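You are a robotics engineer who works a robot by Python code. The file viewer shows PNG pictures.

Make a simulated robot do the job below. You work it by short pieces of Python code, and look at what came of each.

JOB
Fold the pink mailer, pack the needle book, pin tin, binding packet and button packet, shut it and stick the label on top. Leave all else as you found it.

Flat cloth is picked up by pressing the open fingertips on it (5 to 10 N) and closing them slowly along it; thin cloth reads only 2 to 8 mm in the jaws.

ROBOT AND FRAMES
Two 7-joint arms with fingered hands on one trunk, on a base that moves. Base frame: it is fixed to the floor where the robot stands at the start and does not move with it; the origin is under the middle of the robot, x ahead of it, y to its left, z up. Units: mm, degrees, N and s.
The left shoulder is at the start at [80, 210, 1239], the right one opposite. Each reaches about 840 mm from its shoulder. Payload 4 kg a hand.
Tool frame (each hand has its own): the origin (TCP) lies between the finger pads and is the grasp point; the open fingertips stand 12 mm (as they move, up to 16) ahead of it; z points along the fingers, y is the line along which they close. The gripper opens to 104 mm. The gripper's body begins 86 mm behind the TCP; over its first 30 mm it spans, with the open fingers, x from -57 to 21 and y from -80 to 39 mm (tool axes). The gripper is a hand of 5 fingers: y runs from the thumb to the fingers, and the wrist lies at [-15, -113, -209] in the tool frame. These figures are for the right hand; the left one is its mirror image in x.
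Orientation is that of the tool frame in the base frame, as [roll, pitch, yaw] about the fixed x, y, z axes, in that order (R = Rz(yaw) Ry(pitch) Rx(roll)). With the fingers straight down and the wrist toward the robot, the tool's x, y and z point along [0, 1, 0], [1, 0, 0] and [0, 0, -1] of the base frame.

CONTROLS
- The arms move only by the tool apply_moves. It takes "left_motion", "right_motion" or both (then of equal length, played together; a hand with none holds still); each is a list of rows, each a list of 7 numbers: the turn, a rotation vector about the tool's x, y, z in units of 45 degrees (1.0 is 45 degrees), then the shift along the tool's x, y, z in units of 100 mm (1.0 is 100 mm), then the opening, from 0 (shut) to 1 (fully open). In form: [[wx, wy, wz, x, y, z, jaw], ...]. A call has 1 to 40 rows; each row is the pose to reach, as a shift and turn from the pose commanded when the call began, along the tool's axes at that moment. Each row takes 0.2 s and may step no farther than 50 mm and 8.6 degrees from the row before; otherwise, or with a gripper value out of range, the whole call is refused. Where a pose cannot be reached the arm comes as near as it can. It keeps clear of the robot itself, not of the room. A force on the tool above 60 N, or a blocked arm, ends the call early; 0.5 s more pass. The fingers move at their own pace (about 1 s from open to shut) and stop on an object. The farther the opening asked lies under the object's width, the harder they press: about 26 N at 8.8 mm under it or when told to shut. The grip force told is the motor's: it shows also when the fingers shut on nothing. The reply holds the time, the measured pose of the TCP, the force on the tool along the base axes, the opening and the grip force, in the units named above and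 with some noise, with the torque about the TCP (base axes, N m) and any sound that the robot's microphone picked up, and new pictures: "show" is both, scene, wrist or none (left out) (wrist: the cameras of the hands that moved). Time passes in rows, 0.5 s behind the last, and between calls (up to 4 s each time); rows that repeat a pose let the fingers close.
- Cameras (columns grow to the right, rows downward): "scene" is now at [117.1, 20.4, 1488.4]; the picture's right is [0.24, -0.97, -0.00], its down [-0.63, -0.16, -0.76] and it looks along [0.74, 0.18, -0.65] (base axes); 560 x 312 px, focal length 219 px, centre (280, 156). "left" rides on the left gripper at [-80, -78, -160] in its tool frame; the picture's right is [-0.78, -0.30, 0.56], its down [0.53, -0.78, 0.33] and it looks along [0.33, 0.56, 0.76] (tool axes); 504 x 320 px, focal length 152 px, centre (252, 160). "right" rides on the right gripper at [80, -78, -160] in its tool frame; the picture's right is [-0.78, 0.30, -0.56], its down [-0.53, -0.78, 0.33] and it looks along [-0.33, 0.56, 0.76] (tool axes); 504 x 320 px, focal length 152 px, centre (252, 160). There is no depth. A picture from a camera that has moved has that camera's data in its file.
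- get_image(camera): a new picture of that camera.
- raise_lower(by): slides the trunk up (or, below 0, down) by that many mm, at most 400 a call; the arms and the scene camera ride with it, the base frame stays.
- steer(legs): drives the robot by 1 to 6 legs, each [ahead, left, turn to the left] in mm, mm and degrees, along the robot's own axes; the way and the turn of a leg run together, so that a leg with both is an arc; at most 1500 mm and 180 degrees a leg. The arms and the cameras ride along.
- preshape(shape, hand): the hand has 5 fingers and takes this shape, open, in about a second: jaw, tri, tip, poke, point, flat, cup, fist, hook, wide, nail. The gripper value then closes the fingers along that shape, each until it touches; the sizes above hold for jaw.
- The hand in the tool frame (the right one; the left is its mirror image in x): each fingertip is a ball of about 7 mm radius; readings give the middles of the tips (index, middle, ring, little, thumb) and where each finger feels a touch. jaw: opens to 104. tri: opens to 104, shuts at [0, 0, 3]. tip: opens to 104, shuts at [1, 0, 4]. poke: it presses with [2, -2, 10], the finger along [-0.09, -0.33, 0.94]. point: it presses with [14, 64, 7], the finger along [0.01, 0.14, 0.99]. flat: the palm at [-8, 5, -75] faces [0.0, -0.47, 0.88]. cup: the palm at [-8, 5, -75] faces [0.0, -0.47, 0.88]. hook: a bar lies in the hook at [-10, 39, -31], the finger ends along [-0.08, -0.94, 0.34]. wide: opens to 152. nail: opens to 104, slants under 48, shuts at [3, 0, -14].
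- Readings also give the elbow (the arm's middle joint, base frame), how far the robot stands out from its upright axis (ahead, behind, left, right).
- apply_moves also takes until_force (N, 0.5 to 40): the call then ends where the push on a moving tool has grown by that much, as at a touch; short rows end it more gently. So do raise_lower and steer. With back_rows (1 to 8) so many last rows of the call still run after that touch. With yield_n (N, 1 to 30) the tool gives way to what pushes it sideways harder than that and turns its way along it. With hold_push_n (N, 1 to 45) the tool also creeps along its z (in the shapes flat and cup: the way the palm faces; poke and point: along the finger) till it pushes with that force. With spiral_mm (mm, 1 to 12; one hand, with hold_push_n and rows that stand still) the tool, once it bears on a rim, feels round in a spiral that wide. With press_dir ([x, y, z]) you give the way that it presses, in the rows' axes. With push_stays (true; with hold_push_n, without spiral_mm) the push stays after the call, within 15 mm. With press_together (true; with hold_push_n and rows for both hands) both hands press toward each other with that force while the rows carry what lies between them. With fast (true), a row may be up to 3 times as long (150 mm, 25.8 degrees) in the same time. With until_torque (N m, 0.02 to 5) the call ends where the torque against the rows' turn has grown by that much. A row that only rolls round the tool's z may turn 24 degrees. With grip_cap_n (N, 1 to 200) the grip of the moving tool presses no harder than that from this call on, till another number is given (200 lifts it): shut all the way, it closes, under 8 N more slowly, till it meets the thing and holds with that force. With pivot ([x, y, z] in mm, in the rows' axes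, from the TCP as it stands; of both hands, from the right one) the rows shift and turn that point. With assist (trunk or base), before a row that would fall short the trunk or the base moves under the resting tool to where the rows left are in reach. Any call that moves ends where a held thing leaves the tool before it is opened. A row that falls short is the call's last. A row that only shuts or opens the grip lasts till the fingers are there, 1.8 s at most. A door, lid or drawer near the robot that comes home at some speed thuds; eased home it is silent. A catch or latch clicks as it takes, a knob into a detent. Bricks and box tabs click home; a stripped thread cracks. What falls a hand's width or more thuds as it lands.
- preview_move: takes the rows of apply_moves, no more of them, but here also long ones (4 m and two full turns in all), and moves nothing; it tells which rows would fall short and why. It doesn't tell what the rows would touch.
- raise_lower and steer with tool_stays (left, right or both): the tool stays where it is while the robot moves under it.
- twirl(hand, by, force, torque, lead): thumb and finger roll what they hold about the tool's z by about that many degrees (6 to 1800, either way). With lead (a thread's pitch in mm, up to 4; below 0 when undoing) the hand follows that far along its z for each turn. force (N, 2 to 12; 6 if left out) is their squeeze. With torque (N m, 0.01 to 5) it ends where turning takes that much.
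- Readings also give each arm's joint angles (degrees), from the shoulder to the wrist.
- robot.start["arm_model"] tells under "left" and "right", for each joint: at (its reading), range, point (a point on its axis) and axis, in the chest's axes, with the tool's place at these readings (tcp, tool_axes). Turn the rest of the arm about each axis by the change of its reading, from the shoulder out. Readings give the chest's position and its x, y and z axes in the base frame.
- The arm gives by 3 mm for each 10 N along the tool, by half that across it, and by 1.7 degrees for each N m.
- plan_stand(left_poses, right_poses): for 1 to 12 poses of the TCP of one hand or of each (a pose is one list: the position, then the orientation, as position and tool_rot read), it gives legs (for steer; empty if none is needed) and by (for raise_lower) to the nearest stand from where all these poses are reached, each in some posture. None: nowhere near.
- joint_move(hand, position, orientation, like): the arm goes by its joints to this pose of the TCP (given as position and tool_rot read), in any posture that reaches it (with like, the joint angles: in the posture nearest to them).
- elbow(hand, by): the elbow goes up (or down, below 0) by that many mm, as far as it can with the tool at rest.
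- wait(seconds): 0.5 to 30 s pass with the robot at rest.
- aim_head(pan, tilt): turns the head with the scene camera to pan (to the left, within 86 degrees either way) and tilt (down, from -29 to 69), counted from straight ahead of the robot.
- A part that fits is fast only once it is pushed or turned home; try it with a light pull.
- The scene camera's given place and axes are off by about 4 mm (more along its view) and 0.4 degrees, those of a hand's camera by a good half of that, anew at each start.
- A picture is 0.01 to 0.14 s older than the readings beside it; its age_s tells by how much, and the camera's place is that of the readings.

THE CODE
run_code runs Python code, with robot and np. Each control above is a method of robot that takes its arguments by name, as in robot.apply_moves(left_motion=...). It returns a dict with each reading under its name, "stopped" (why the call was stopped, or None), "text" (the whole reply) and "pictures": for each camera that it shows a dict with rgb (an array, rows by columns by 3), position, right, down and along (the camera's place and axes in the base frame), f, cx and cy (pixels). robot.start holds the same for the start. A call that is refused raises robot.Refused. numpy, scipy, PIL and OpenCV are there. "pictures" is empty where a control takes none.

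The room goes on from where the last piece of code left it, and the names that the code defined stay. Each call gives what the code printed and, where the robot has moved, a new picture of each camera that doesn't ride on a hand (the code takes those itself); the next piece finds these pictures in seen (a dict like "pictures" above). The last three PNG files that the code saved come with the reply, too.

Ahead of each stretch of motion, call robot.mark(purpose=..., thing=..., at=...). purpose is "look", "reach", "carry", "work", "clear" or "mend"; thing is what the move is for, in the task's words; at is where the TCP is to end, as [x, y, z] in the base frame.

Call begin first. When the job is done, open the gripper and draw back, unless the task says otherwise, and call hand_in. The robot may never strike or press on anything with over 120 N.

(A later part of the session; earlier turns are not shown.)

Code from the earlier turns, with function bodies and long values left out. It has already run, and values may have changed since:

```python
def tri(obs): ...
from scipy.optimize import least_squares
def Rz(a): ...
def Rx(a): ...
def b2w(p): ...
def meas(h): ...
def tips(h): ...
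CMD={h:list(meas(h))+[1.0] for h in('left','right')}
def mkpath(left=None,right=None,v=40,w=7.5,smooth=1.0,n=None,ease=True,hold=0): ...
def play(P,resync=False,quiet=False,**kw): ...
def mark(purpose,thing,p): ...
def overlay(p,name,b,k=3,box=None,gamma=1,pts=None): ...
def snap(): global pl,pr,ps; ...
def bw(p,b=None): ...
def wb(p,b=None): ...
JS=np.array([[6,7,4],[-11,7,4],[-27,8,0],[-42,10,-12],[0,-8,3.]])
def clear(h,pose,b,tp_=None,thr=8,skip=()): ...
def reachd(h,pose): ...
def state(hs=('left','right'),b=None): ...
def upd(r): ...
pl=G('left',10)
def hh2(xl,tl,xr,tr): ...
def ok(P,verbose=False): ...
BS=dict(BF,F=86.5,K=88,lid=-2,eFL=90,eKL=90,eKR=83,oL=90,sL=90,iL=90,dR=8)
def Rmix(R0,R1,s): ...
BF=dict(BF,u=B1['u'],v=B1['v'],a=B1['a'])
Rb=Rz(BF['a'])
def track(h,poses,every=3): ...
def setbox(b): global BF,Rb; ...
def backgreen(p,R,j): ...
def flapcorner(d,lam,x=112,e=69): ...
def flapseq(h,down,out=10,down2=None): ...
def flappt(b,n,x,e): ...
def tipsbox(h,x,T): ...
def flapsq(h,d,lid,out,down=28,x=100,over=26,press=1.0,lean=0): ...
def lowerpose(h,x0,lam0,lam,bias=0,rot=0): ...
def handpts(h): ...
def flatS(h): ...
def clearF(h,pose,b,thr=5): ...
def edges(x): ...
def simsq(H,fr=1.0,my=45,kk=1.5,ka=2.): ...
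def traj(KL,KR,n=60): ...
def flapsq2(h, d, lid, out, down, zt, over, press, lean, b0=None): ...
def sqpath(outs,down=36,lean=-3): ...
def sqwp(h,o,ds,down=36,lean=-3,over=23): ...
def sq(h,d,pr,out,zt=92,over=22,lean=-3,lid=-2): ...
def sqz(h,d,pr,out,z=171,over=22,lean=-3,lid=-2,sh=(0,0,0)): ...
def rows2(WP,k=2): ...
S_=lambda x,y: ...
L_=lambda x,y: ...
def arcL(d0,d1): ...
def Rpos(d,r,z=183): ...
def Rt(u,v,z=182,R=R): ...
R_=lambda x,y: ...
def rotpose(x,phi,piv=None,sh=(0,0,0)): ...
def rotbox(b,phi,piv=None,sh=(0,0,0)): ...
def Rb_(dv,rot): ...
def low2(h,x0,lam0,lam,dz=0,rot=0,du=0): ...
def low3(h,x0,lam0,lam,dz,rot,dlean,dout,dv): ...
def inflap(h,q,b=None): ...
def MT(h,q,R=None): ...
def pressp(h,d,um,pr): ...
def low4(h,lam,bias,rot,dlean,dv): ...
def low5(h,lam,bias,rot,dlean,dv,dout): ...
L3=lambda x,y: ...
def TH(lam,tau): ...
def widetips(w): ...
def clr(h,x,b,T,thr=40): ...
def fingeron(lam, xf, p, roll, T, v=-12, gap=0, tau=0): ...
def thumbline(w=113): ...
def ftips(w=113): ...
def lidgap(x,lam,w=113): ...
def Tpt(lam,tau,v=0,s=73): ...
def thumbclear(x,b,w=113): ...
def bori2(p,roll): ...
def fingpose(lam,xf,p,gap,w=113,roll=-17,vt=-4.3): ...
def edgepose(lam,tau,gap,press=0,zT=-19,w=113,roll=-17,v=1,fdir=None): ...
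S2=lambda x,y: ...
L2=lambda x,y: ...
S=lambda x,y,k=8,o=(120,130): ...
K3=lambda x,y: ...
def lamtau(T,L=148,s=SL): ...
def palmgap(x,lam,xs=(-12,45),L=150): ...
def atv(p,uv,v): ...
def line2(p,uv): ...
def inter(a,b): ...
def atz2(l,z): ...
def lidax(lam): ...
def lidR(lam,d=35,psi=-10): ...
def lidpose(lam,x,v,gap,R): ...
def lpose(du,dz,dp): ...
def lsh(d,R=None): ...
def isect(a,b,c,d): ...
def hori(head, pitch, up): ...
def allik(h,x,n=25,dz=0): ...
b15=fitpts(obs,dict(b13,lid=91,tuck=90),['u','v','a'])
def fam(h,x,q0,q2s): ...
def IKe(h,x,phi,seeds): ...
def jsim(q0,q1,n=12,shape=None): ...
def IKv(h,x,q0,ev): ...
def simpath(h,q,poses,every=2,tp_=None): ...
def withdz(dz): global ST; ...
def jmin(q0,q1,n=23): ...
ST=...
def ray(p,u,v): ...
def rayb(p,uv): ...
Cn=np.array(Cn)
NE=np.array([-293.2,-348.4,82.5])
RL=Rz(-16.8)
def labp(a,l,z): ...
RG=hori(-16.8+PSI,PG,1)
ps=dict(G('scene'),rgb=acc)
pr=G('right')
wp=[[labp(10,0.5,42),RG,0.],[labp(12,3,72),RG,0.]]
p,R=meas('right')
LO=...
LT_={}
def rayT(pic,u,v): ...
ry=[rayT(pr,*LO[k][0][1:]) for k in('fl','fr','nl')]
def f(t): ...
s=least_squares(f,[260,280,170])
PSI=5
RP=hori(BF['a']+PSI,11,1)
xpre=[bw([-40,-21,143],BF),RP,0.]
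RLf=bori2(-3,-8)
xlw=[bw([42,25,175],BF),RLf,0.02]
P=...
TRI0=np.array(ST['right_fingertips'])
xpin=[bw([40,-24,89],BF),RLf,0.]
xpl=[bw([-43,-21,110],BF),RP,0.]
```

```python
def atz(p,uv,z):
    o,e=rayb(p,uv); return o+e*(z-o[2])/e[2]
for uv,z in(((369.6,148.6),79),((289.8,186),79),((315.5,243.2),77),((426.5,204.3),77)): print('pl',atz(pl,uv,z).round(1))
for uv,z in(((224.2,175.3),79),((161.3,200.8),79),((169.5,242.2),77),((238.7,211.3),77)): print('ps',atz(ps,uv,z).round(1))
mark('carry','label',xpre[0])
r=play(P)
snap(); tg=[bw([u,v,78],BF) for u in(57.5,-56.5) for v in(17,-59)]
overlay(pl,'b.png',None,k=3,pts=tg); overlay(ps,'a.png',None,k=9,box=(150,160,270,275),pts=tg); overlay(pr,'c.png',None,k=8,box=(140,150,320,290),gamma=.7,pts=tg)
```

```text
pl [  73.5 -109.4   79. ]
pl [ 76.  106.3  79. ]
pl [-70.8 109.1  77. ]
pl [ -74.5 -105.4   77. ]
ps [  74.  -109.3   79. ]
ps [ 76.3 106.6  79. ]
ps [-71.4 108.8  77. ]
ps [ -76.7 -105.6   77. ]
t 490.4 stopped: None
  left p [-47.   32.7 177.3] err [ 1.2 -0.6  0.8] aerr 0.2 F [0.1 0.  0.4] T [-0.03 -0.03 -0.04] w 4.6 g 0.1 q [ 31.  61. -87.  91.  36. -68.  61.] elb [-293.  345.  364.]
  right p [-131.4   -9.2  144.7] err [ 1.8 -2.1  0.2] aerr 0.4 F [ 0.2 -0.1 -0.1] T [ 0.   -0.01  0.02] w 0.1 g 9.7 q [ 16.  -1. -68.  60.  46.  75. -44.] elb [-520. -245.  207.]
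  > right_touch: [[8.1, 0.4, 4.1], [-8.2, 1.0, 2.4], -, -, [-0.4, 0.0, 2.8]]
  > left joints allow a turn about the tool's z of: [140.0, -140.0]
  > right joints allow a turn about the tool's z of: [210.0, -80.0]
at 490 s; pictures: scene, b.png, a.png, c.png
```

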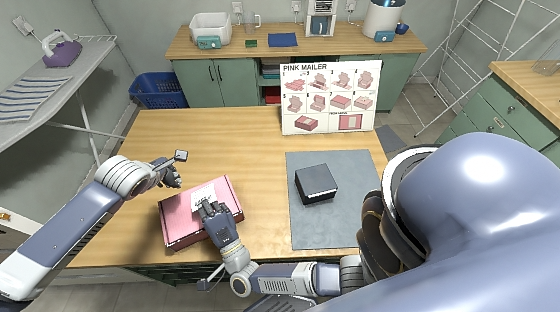

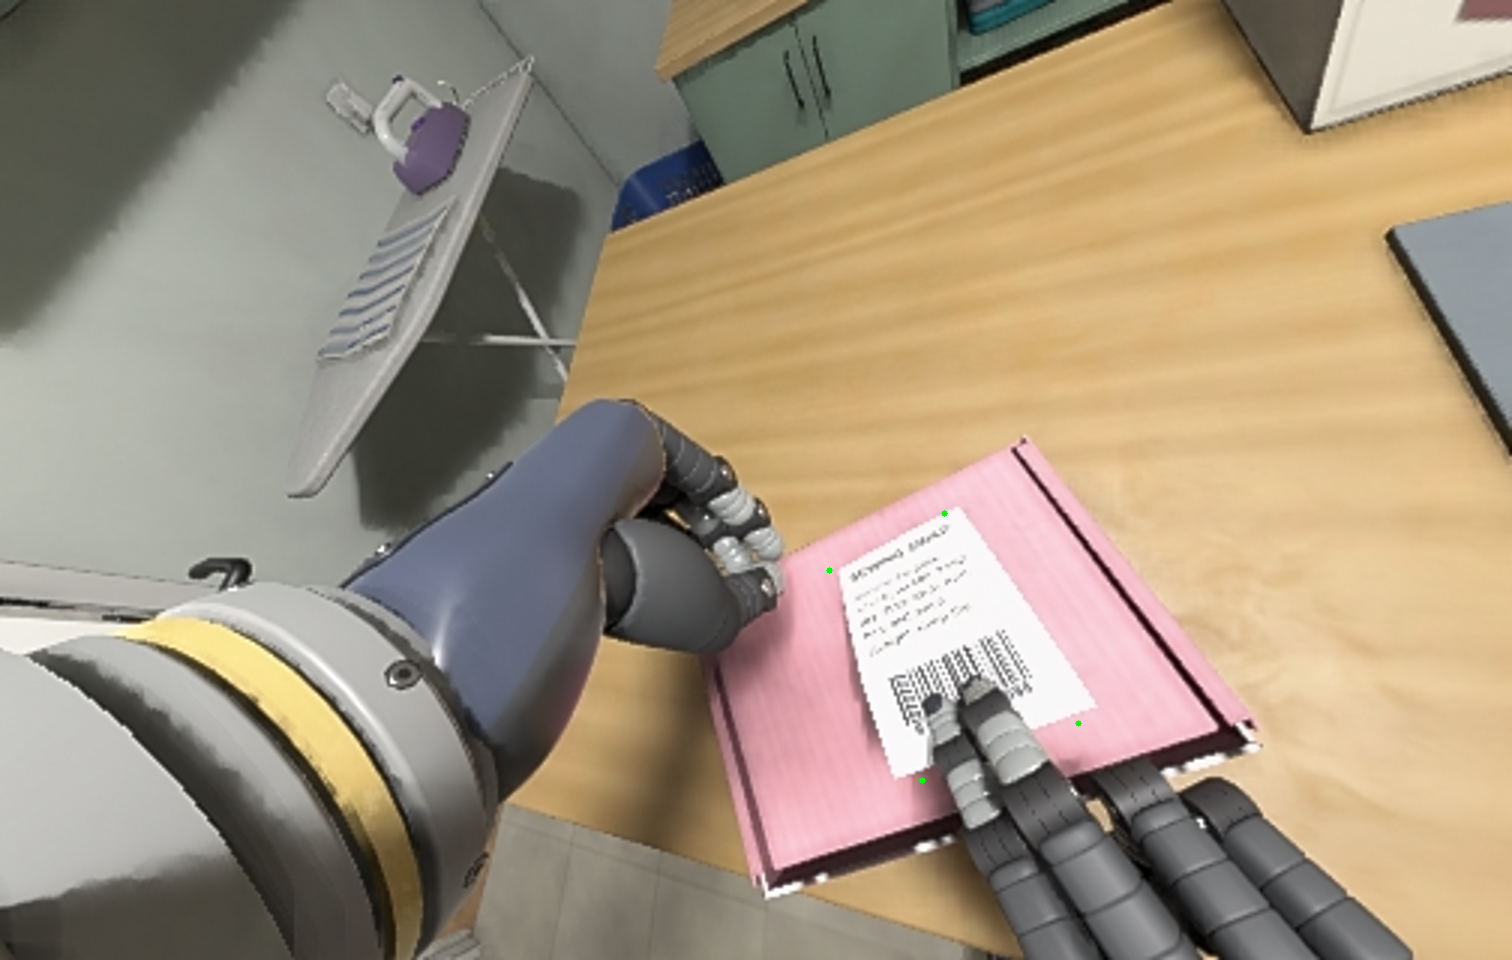

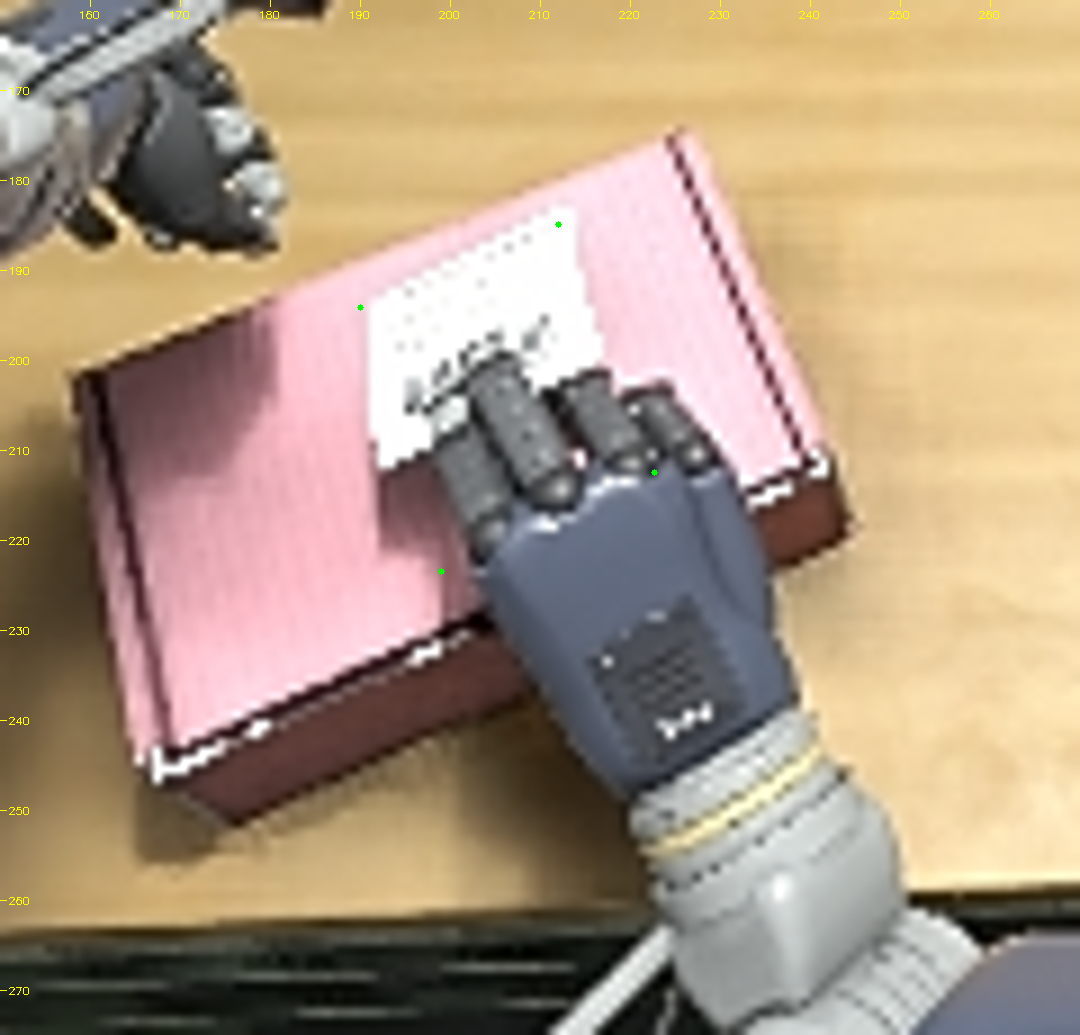

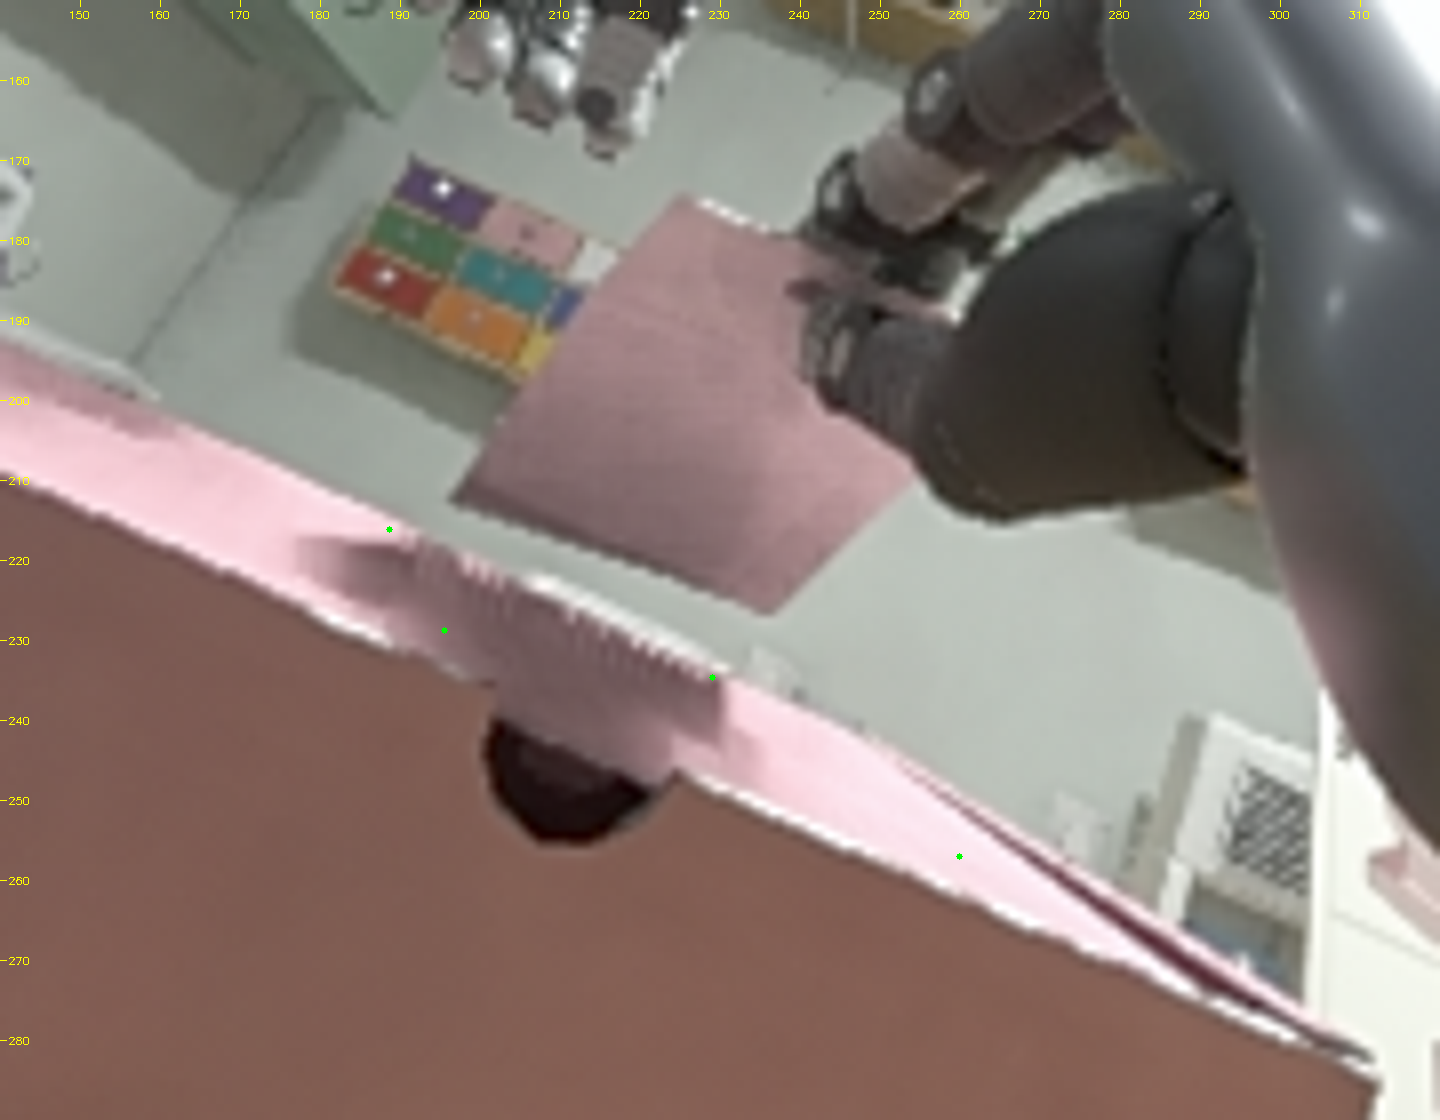

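```python
overlay(pl,'b.png',None,k=8,box=(240,138,430,305))
```

```text
at 490 s; pictures: b.png
```

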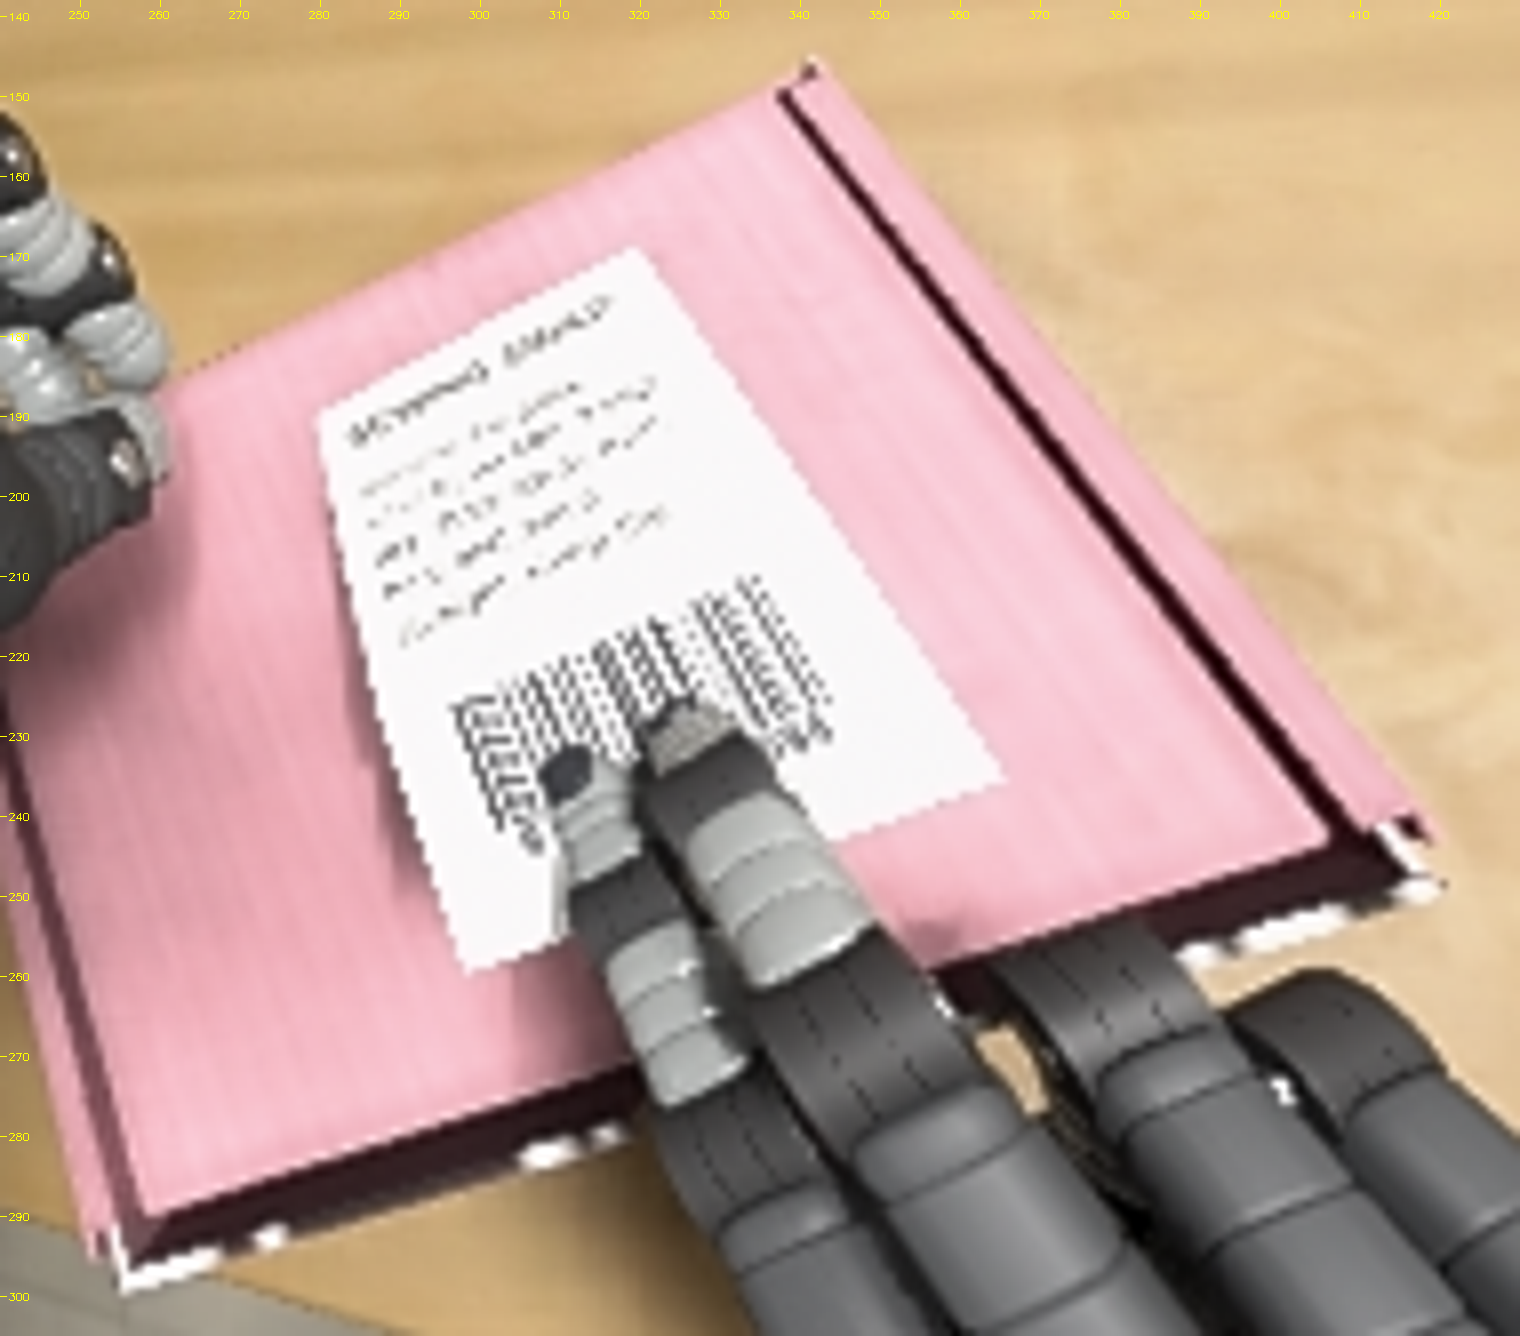

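```python
b16=dict(b15,a=b15['a']-0.85); setbox(b16)
Z=lambda x,y:(240+x/8,138+y/8)
for uv,z in((Z(776,97),79),(Z(1330,842),77),(Z(146,1219),77)): print('lid',atz(pl,uv,z).round(1))
LO={'fl':[(pl,*Z(314,413)),(pr,196,212.3),(ps,190.7,194)],'fr':[(pl,*Z(636,244)),(pr,236.4,226.9),(ps,213.8,182.7)],'nl':[(pl,*Z(469,976)),(pr,225.4,173.8),(ps,192.2,212.5)]}
Q={}
for k,o in LO.items():
    X_,res=tri(o); Q[k]=wb(b2w(X_),BF); print(k,Q[k].round(1),[r_.tolist() for r_ in res])
o,e=rayb(pl,Z(1010,780)); 
for z in(142,145,148): q=o+e*(z-o[2])/e[2]; print('nr',q.round(1),np.linalg.norm(q-Q['nl']).round(1))
print(np.linalg.norm(Q['fl']-Q['fr']),np.linalg.norm(Q['fl']-Q['nl'])); print('tcp',wb(meas('right')[0],BF).round(1),'cmd',wb(CMD['right'][0],BF).round(1)); state(('right',))
```

```text
lid [  74.4 -107.1   79. ]
lid [ -72.9 -105.5   77. ]
lid [-72.9 106.7  77. ]
fl [51.7 12.2 87.6] [[-0.4, 0.9], [-0.5, -0.1], [0.5, -0.6]]
fr [ 54.2 -65.1  93.6] [[0.0, -0.1], [0.8, 0.7], [-0.6, 0.0]]
nl [-47.3  14.7 140.8] [[-0.3, 0.2], [-0.1, 0.0], [0.1, -0.1]]
nr [-46.2 -62.2 142. ] 76.9
nr [-45.9 -61.8 145. ] 76.6
nr [-45.7 -61.4 148. ] 76.5
77.51931289124741 112.3924536333497
tcp [-37.7 -23.5 143.2] cmd [-39.7 -21.6 143. ]
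right tips [[-33.8, -14.5, 146.0], [-33.1, -31.4, 148.4], [-101.4, -55.1, 151.5], [-104.2, -67.2, 151.9], [-36.7, -24.4, 138.1]] 
   touch [[-34.5, -15.0, 142.8], [-34.4, -31.4, 143.7], None, None, [-35.0, -23.6, 142.7]] Fbox [ 0.2 -0.  -0.1]
at 490 s; pictures: none, as the robot has not moved
```

```python
RP2=Rb@Rz(-1)@Rx(4)@Rb.T@CMD['right'][1]
RLf=bori2(-3,-7)
P=mkpath(right=[[bw([-35.2,-20.3,137],BF),RP2,0.],[bw([-34.7,-20.3,130],BF),RP2,0.],[bw([-40.2,-20.3,110],BF),RP2,0.]],left=[[bw([42,-15,140],BF),RLf,0.02],[bw([41,-25,108],BF),RLf,0.02]],n=10,smooth=.5)
for a,b in zip(P['left'],P['right']): print(wb(b[0],BF).round(1),wb(a[0],BF).round(),hh2(a,JS,b,TRI0)[0])
mark('carry','label',P['right'][-1][0])
if ok(P):
    r=play(P); state()
    snap(); tg=[bw([u,v,78],BF) for u in(57,-57) for v in(17,-59)]
    overlay(pl,'b.png',None,k=6,box=(190,120,430,320),pts=tg); overlay(ps,'a.png',None,k=9,box=(150,160,270,275),pts=tg); overlay(pr,'c.png',None,k=8,box=(140,130,320,270),gamma=.7,pts=tg)
```

```text
[-39.2 -21.4 142.3] [ 42.  22. 172.] 64
[-38.1 -21.1 140.9] [ 42.  15. 166.] 59
[-37.  -20.8 139.1] [ 42.   8. 160.] 53
[-36.  -20.6 136.6] [ 42.   0. 153.] 49
[-35.6 -20.4 133. ] [ 42.  -7. 146.] 47
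[-35.8 -20.3 128.3] [ 42. -14. 139.] 46
[-36.8 -20.3 123. ] [ 42. -18. 130.] 45
[-38.1 -20.3 117.5] [ 41. -21. 121.] 45
[-39.5 -20.3 112.5] [ 41. -24. 112.] 44
[-40.2 -20.3 110. ] [ 41. -25. 108.] 44
t 492.8 stopped: None
  left p [-52.4 -18.2 109.6] err [ 0.6 -1.1  0.1] aerr 0.2 F [-0.1 -0.5 -0.4] T [0.01 0.04 0.05] w 4.3 g 0.2 q [ 21.  55. -90.  81.  28. -63.  67.] elb [-285.  301.  334.]
  right p [-130.3   -7.8  111.8] err [ 3.3 -2.   0.3] aerr 0.2 F [-0.3 -0.6  0.3] T [ 0.01 -0.01  0.02] w 0.1 g 10.1 q [ -4.  10. -70.  47.  68.  91. -41.] elb [-457. -243.  209.]
  > right_touch: [[7.7, -0.2, 4.3], [-9.5, 0.6, 4.0], -, -, [-0.3, 0.7, 2.9]]
  > left joints allow a turn about the tool's z of: [120.0, -110.0]
  > right joints allow a turn about the tool's z of: [210.0, -10.0]
left tips [[49.4, -32.5, 104.7], [50.8, -14.6, 103.5], [50.3, 0.6, 104.5], [54.0, 18.8, 114.1], [32.6, -24.7, 105.3]] 
   touch [None, None, None, None, None] Fbox [-0.  -0.5 -0.4]
right tips [[-32.6, -13.3, 113.7], [-32.2, -30.3, 115.0], [-100.8, -53.2, 116.1], [-103.8, -65.2, 115.6], [-35.7, -22.7, 104.5]] 
   touch [[-33.2, -13.9, 109.9], [-31.9, -31.1, 109.5], None, None, [-33.7, -22.1, 110.4]] Fbox [-0.2 -0.6  0.3]
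at 493 s; pictures: scene, b.png, a.png, c.png
```

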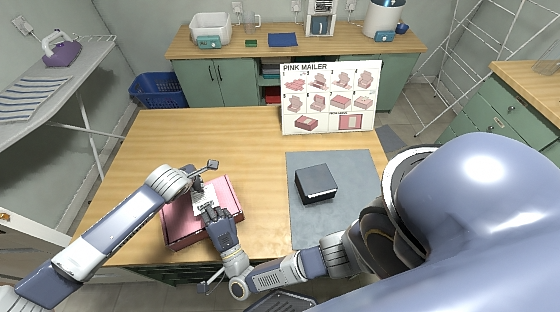

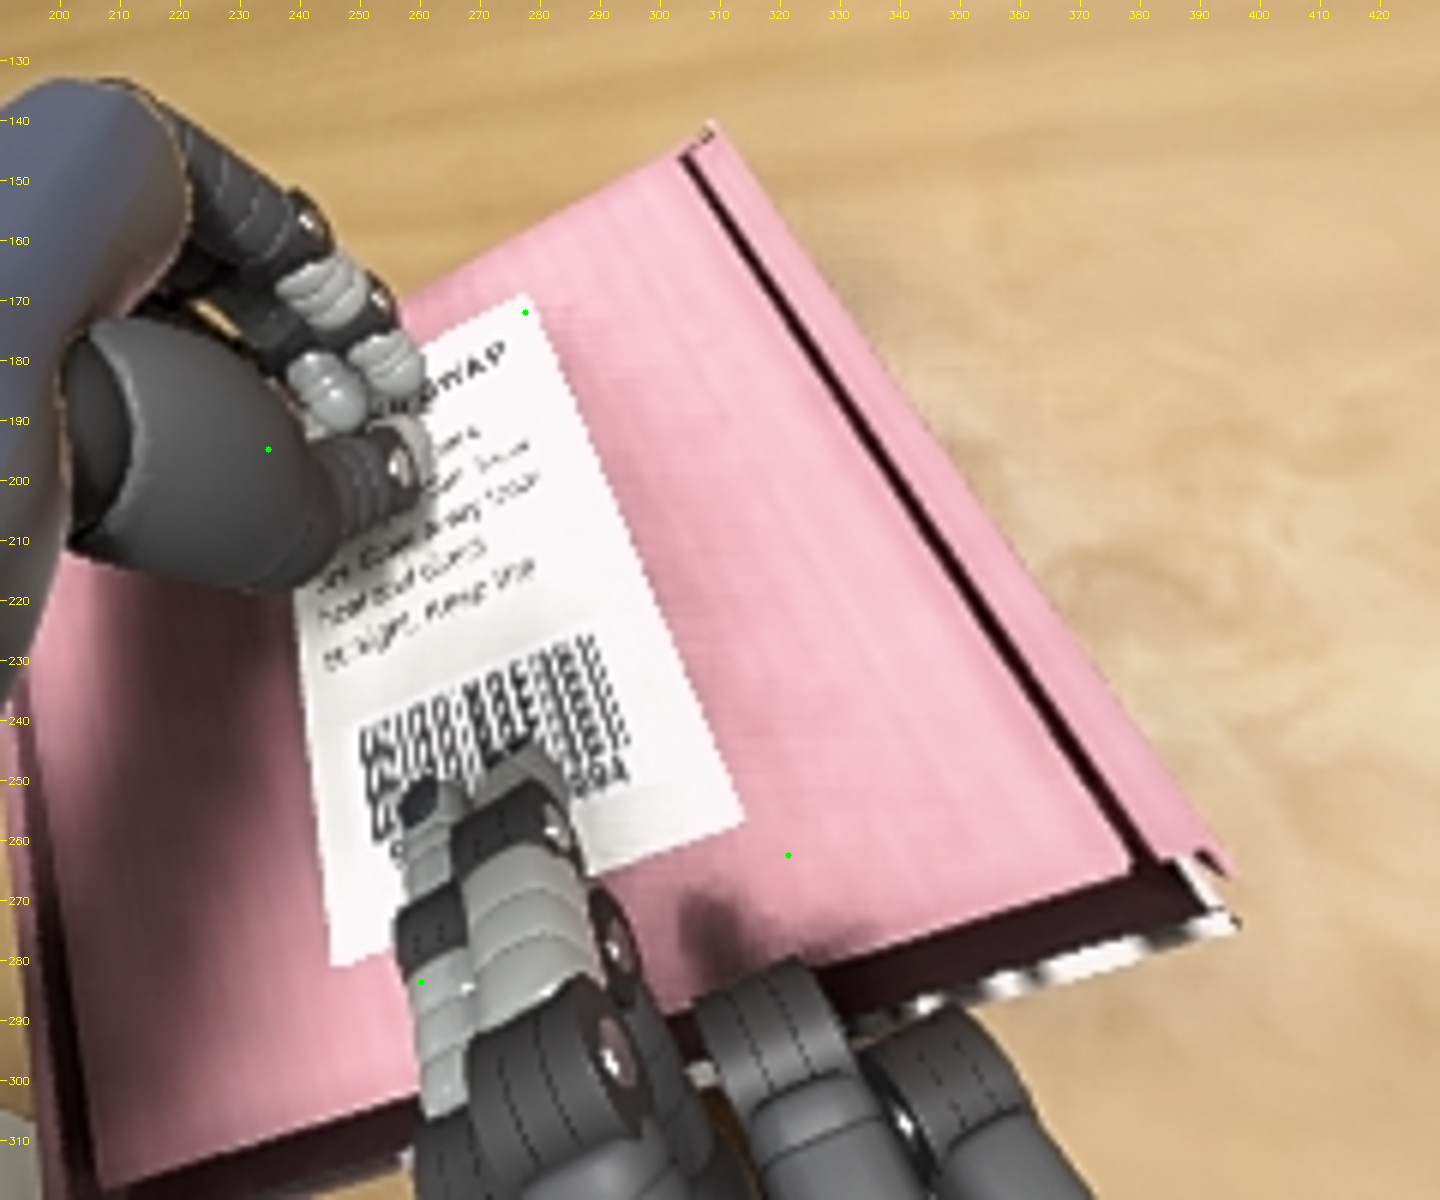

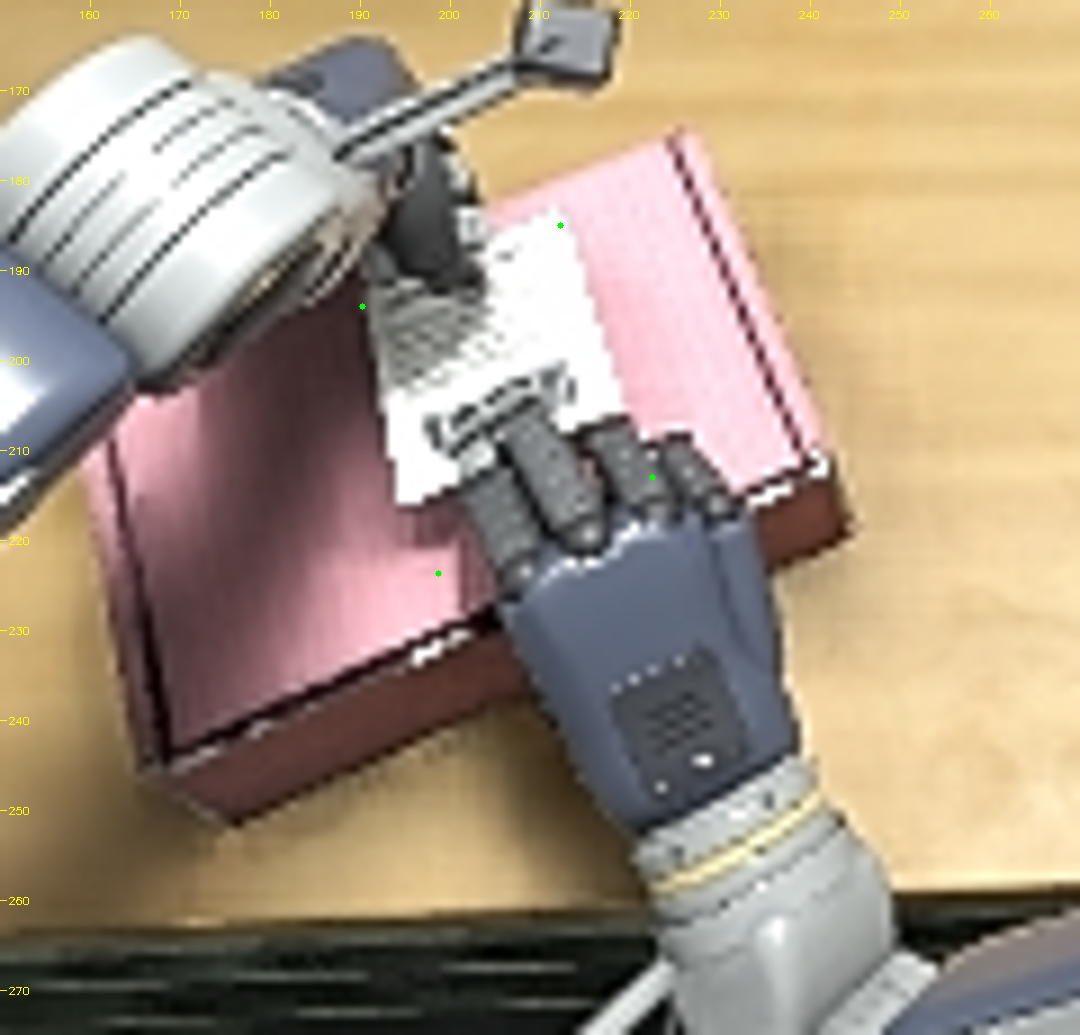

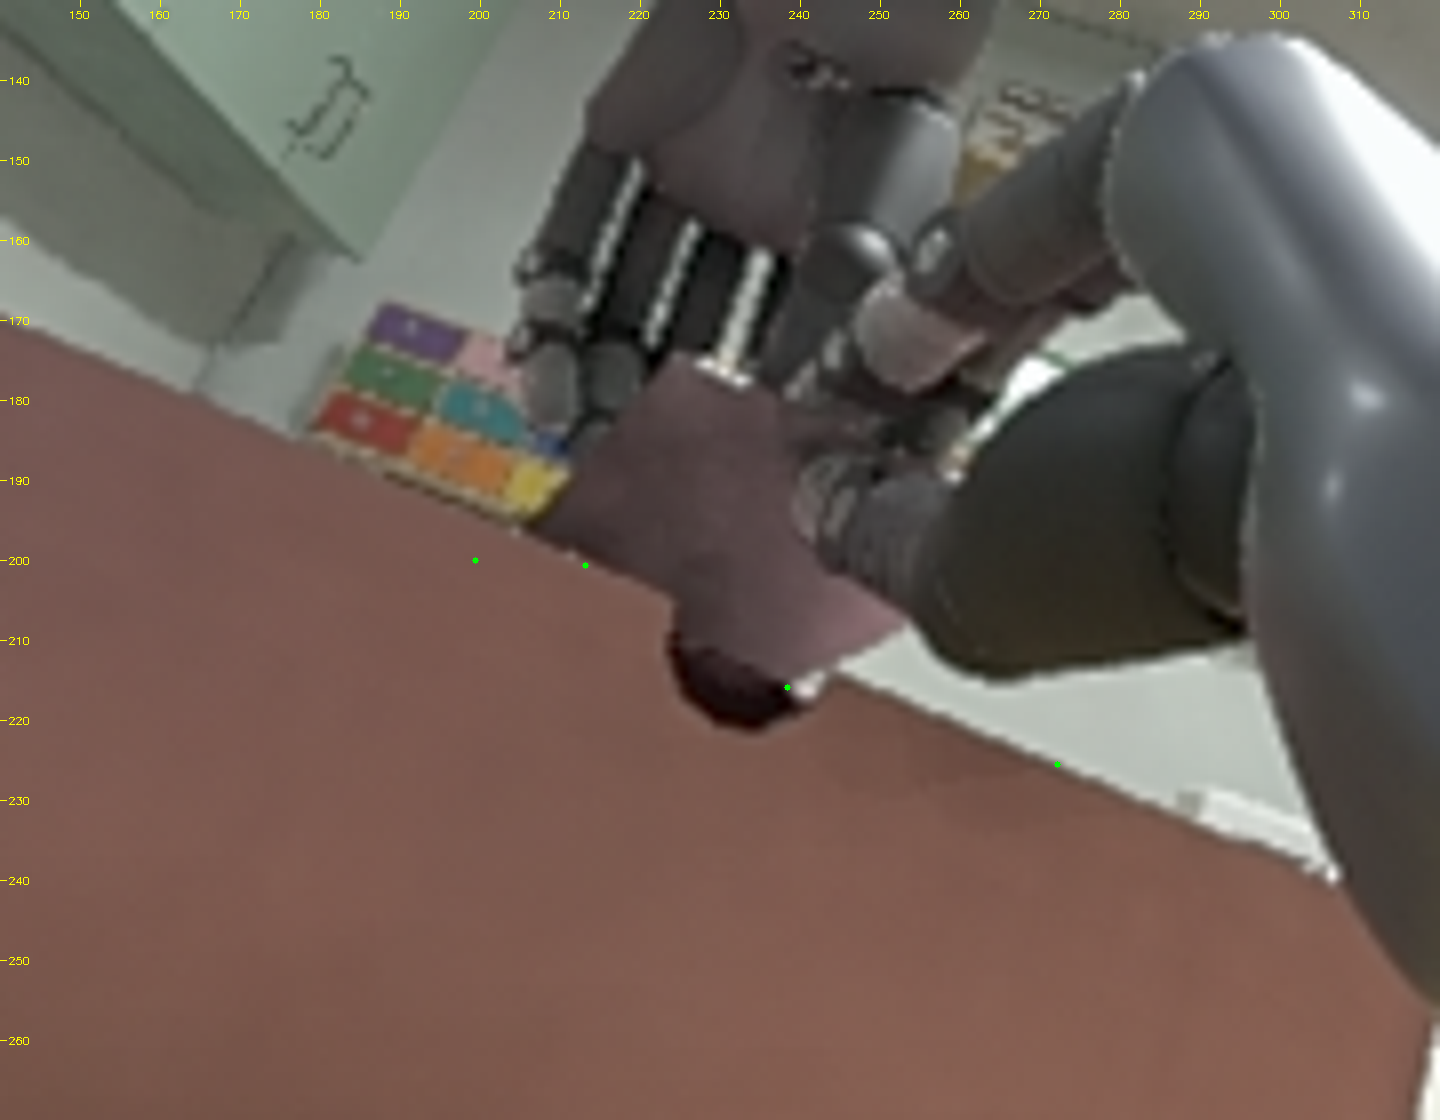

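```python
for uv,z in(((303.3,146.2),79),((378.5,265),77),((207.5,318),77)): print('lid',atz(pl,uv,z).round(1))
print('fr',atz(pl,(278,168.4),79).round(1),atz(ps,(212,182.6),79).round(1))
X_,res=tri([(pl,245.2,281.2),(pr,224.2,173.5),(ps,194.3,216.7)]); nl=wb(b2w(X_),BF); print('nl',nl.round(1),res)
print('nr',atz(pl,(314.4,256.7),nl[2]).round(1),'nl',atz(pl,(245.2,281.2),nl[2]).round(1))
```

```text
lid [  73.  -107.9   79. ]
lid [ -72.7 -106.2   77. ]
lid [-72.3 101.8  77. ]
fr [ 61.4 -62.   79. ] [ 66.5 -60.8  79. ]
nl [-46.5  16.8 111. ] [array([-0.8,  0.5]), array([-0.4,  0.1]), array([ 0.4, -0.1])]
nr [-46.6 -60.3 111. ] nl [-46.3  15.6 111. ]
at 493 s; pictures: none, as the robot has not moved
```

```python
xr=CMD['right']; xl=CMD['left']
dR=Rb@np.array([-3.2,1.2,0])
zs=[106,102,98,94.5,91.5,89,87,85,83]
P={'left':[[bw([40,-25,z],BF),RLf,0.02] for z in zs],'right':[[xr[0]+dR*min(1,(i+1)/2),xr[1],0.] for i in range(len(zs))]}
mark('work','pin the far end of the label on the lid',P['left'][-2][0])
if ok(P):
    r=play(P,until_force=5); state()
    snap(); overlay(pl,'b.png',None,k=6,box=(190,120,430,320),pts=tg); overlay(ps,'a.png',None,k=9,box=(150,160,270,275),pts=tg); overlay(pr,'c.png',None,k=8,box=(140,130,320,270),gamma=.7)
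```

```text
t 494.9 stopped: stopped in row 8 (left hand): the force on the tool changed by as much as was asked; the commanded pose now lies on the row's line, as far along as the tool got
  left p [-54.1 -16.6  93.7] err [-0.1  0.2  0.8] aerr 0.0 F [-0.9  1.   2.7] T [0.05 0.01 0.05] w 2.9 g 0.1 q [ 21.  54. -91.  79.  27. -60.  68.] elb [-289.  301.  330.]
  right p [-134.1   -6.2  111.8] err [ 0.5  0.1 -0.1] aerr 0.0 F [ 1.7  0.6 -0.4] T [0.01 0.   0.01] w 0.1 g 9.9 q [ -4.  10. -70.  47.  68.  91. -42.] elb [-458. -246.  212.]
  > left_touch: [-, [15.1, 4.9, 11.9], -, -, -]
  > right_touch: [[8.6, -0.2, 2.9], [-9.4, 1.6, 1.5], -, -, [-0.4, 0.4, 2.3]]
  > left joints allow a turn about the tool's z of: [40.0, -110.0]
  > right joints allow a turn about the tool's z of: [210.0, -10.0]
  > stopped in row 8 (left hand): the force on the tool changed by as much as was asked; the commanded pose now lies on the row's line, as far along as the tool got
left tips [[48.6, -30.8, 88.7], [47.8, -14.6, 86.5], [48.6, 2.1, 88.6], [52.3, 20.2, 98.4], [29.5, -24.2, 89.6]] 
   touch [None, [44.1, -11.0, 78.3], None, None, None] Fbox [-1.   0.9  2.7]
right tips [[-36.5, -13.1, 114.7], [-36.2, -29.1, 115.0], [-104.8, -52.0, 116.1], [-107.8, -64.0, 115.6], [-39.7, -21.5, 104.5]] 
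   touch [[-38.6, -11.9, 110.2], [-38.2, -30.1, 110.9], None, None, [-38.3, -21.0, 110.2]] Fbox [ 1.6  0.8 -0.4]
at 495 s; pictures: scene, b.png, a.png, c.png
```

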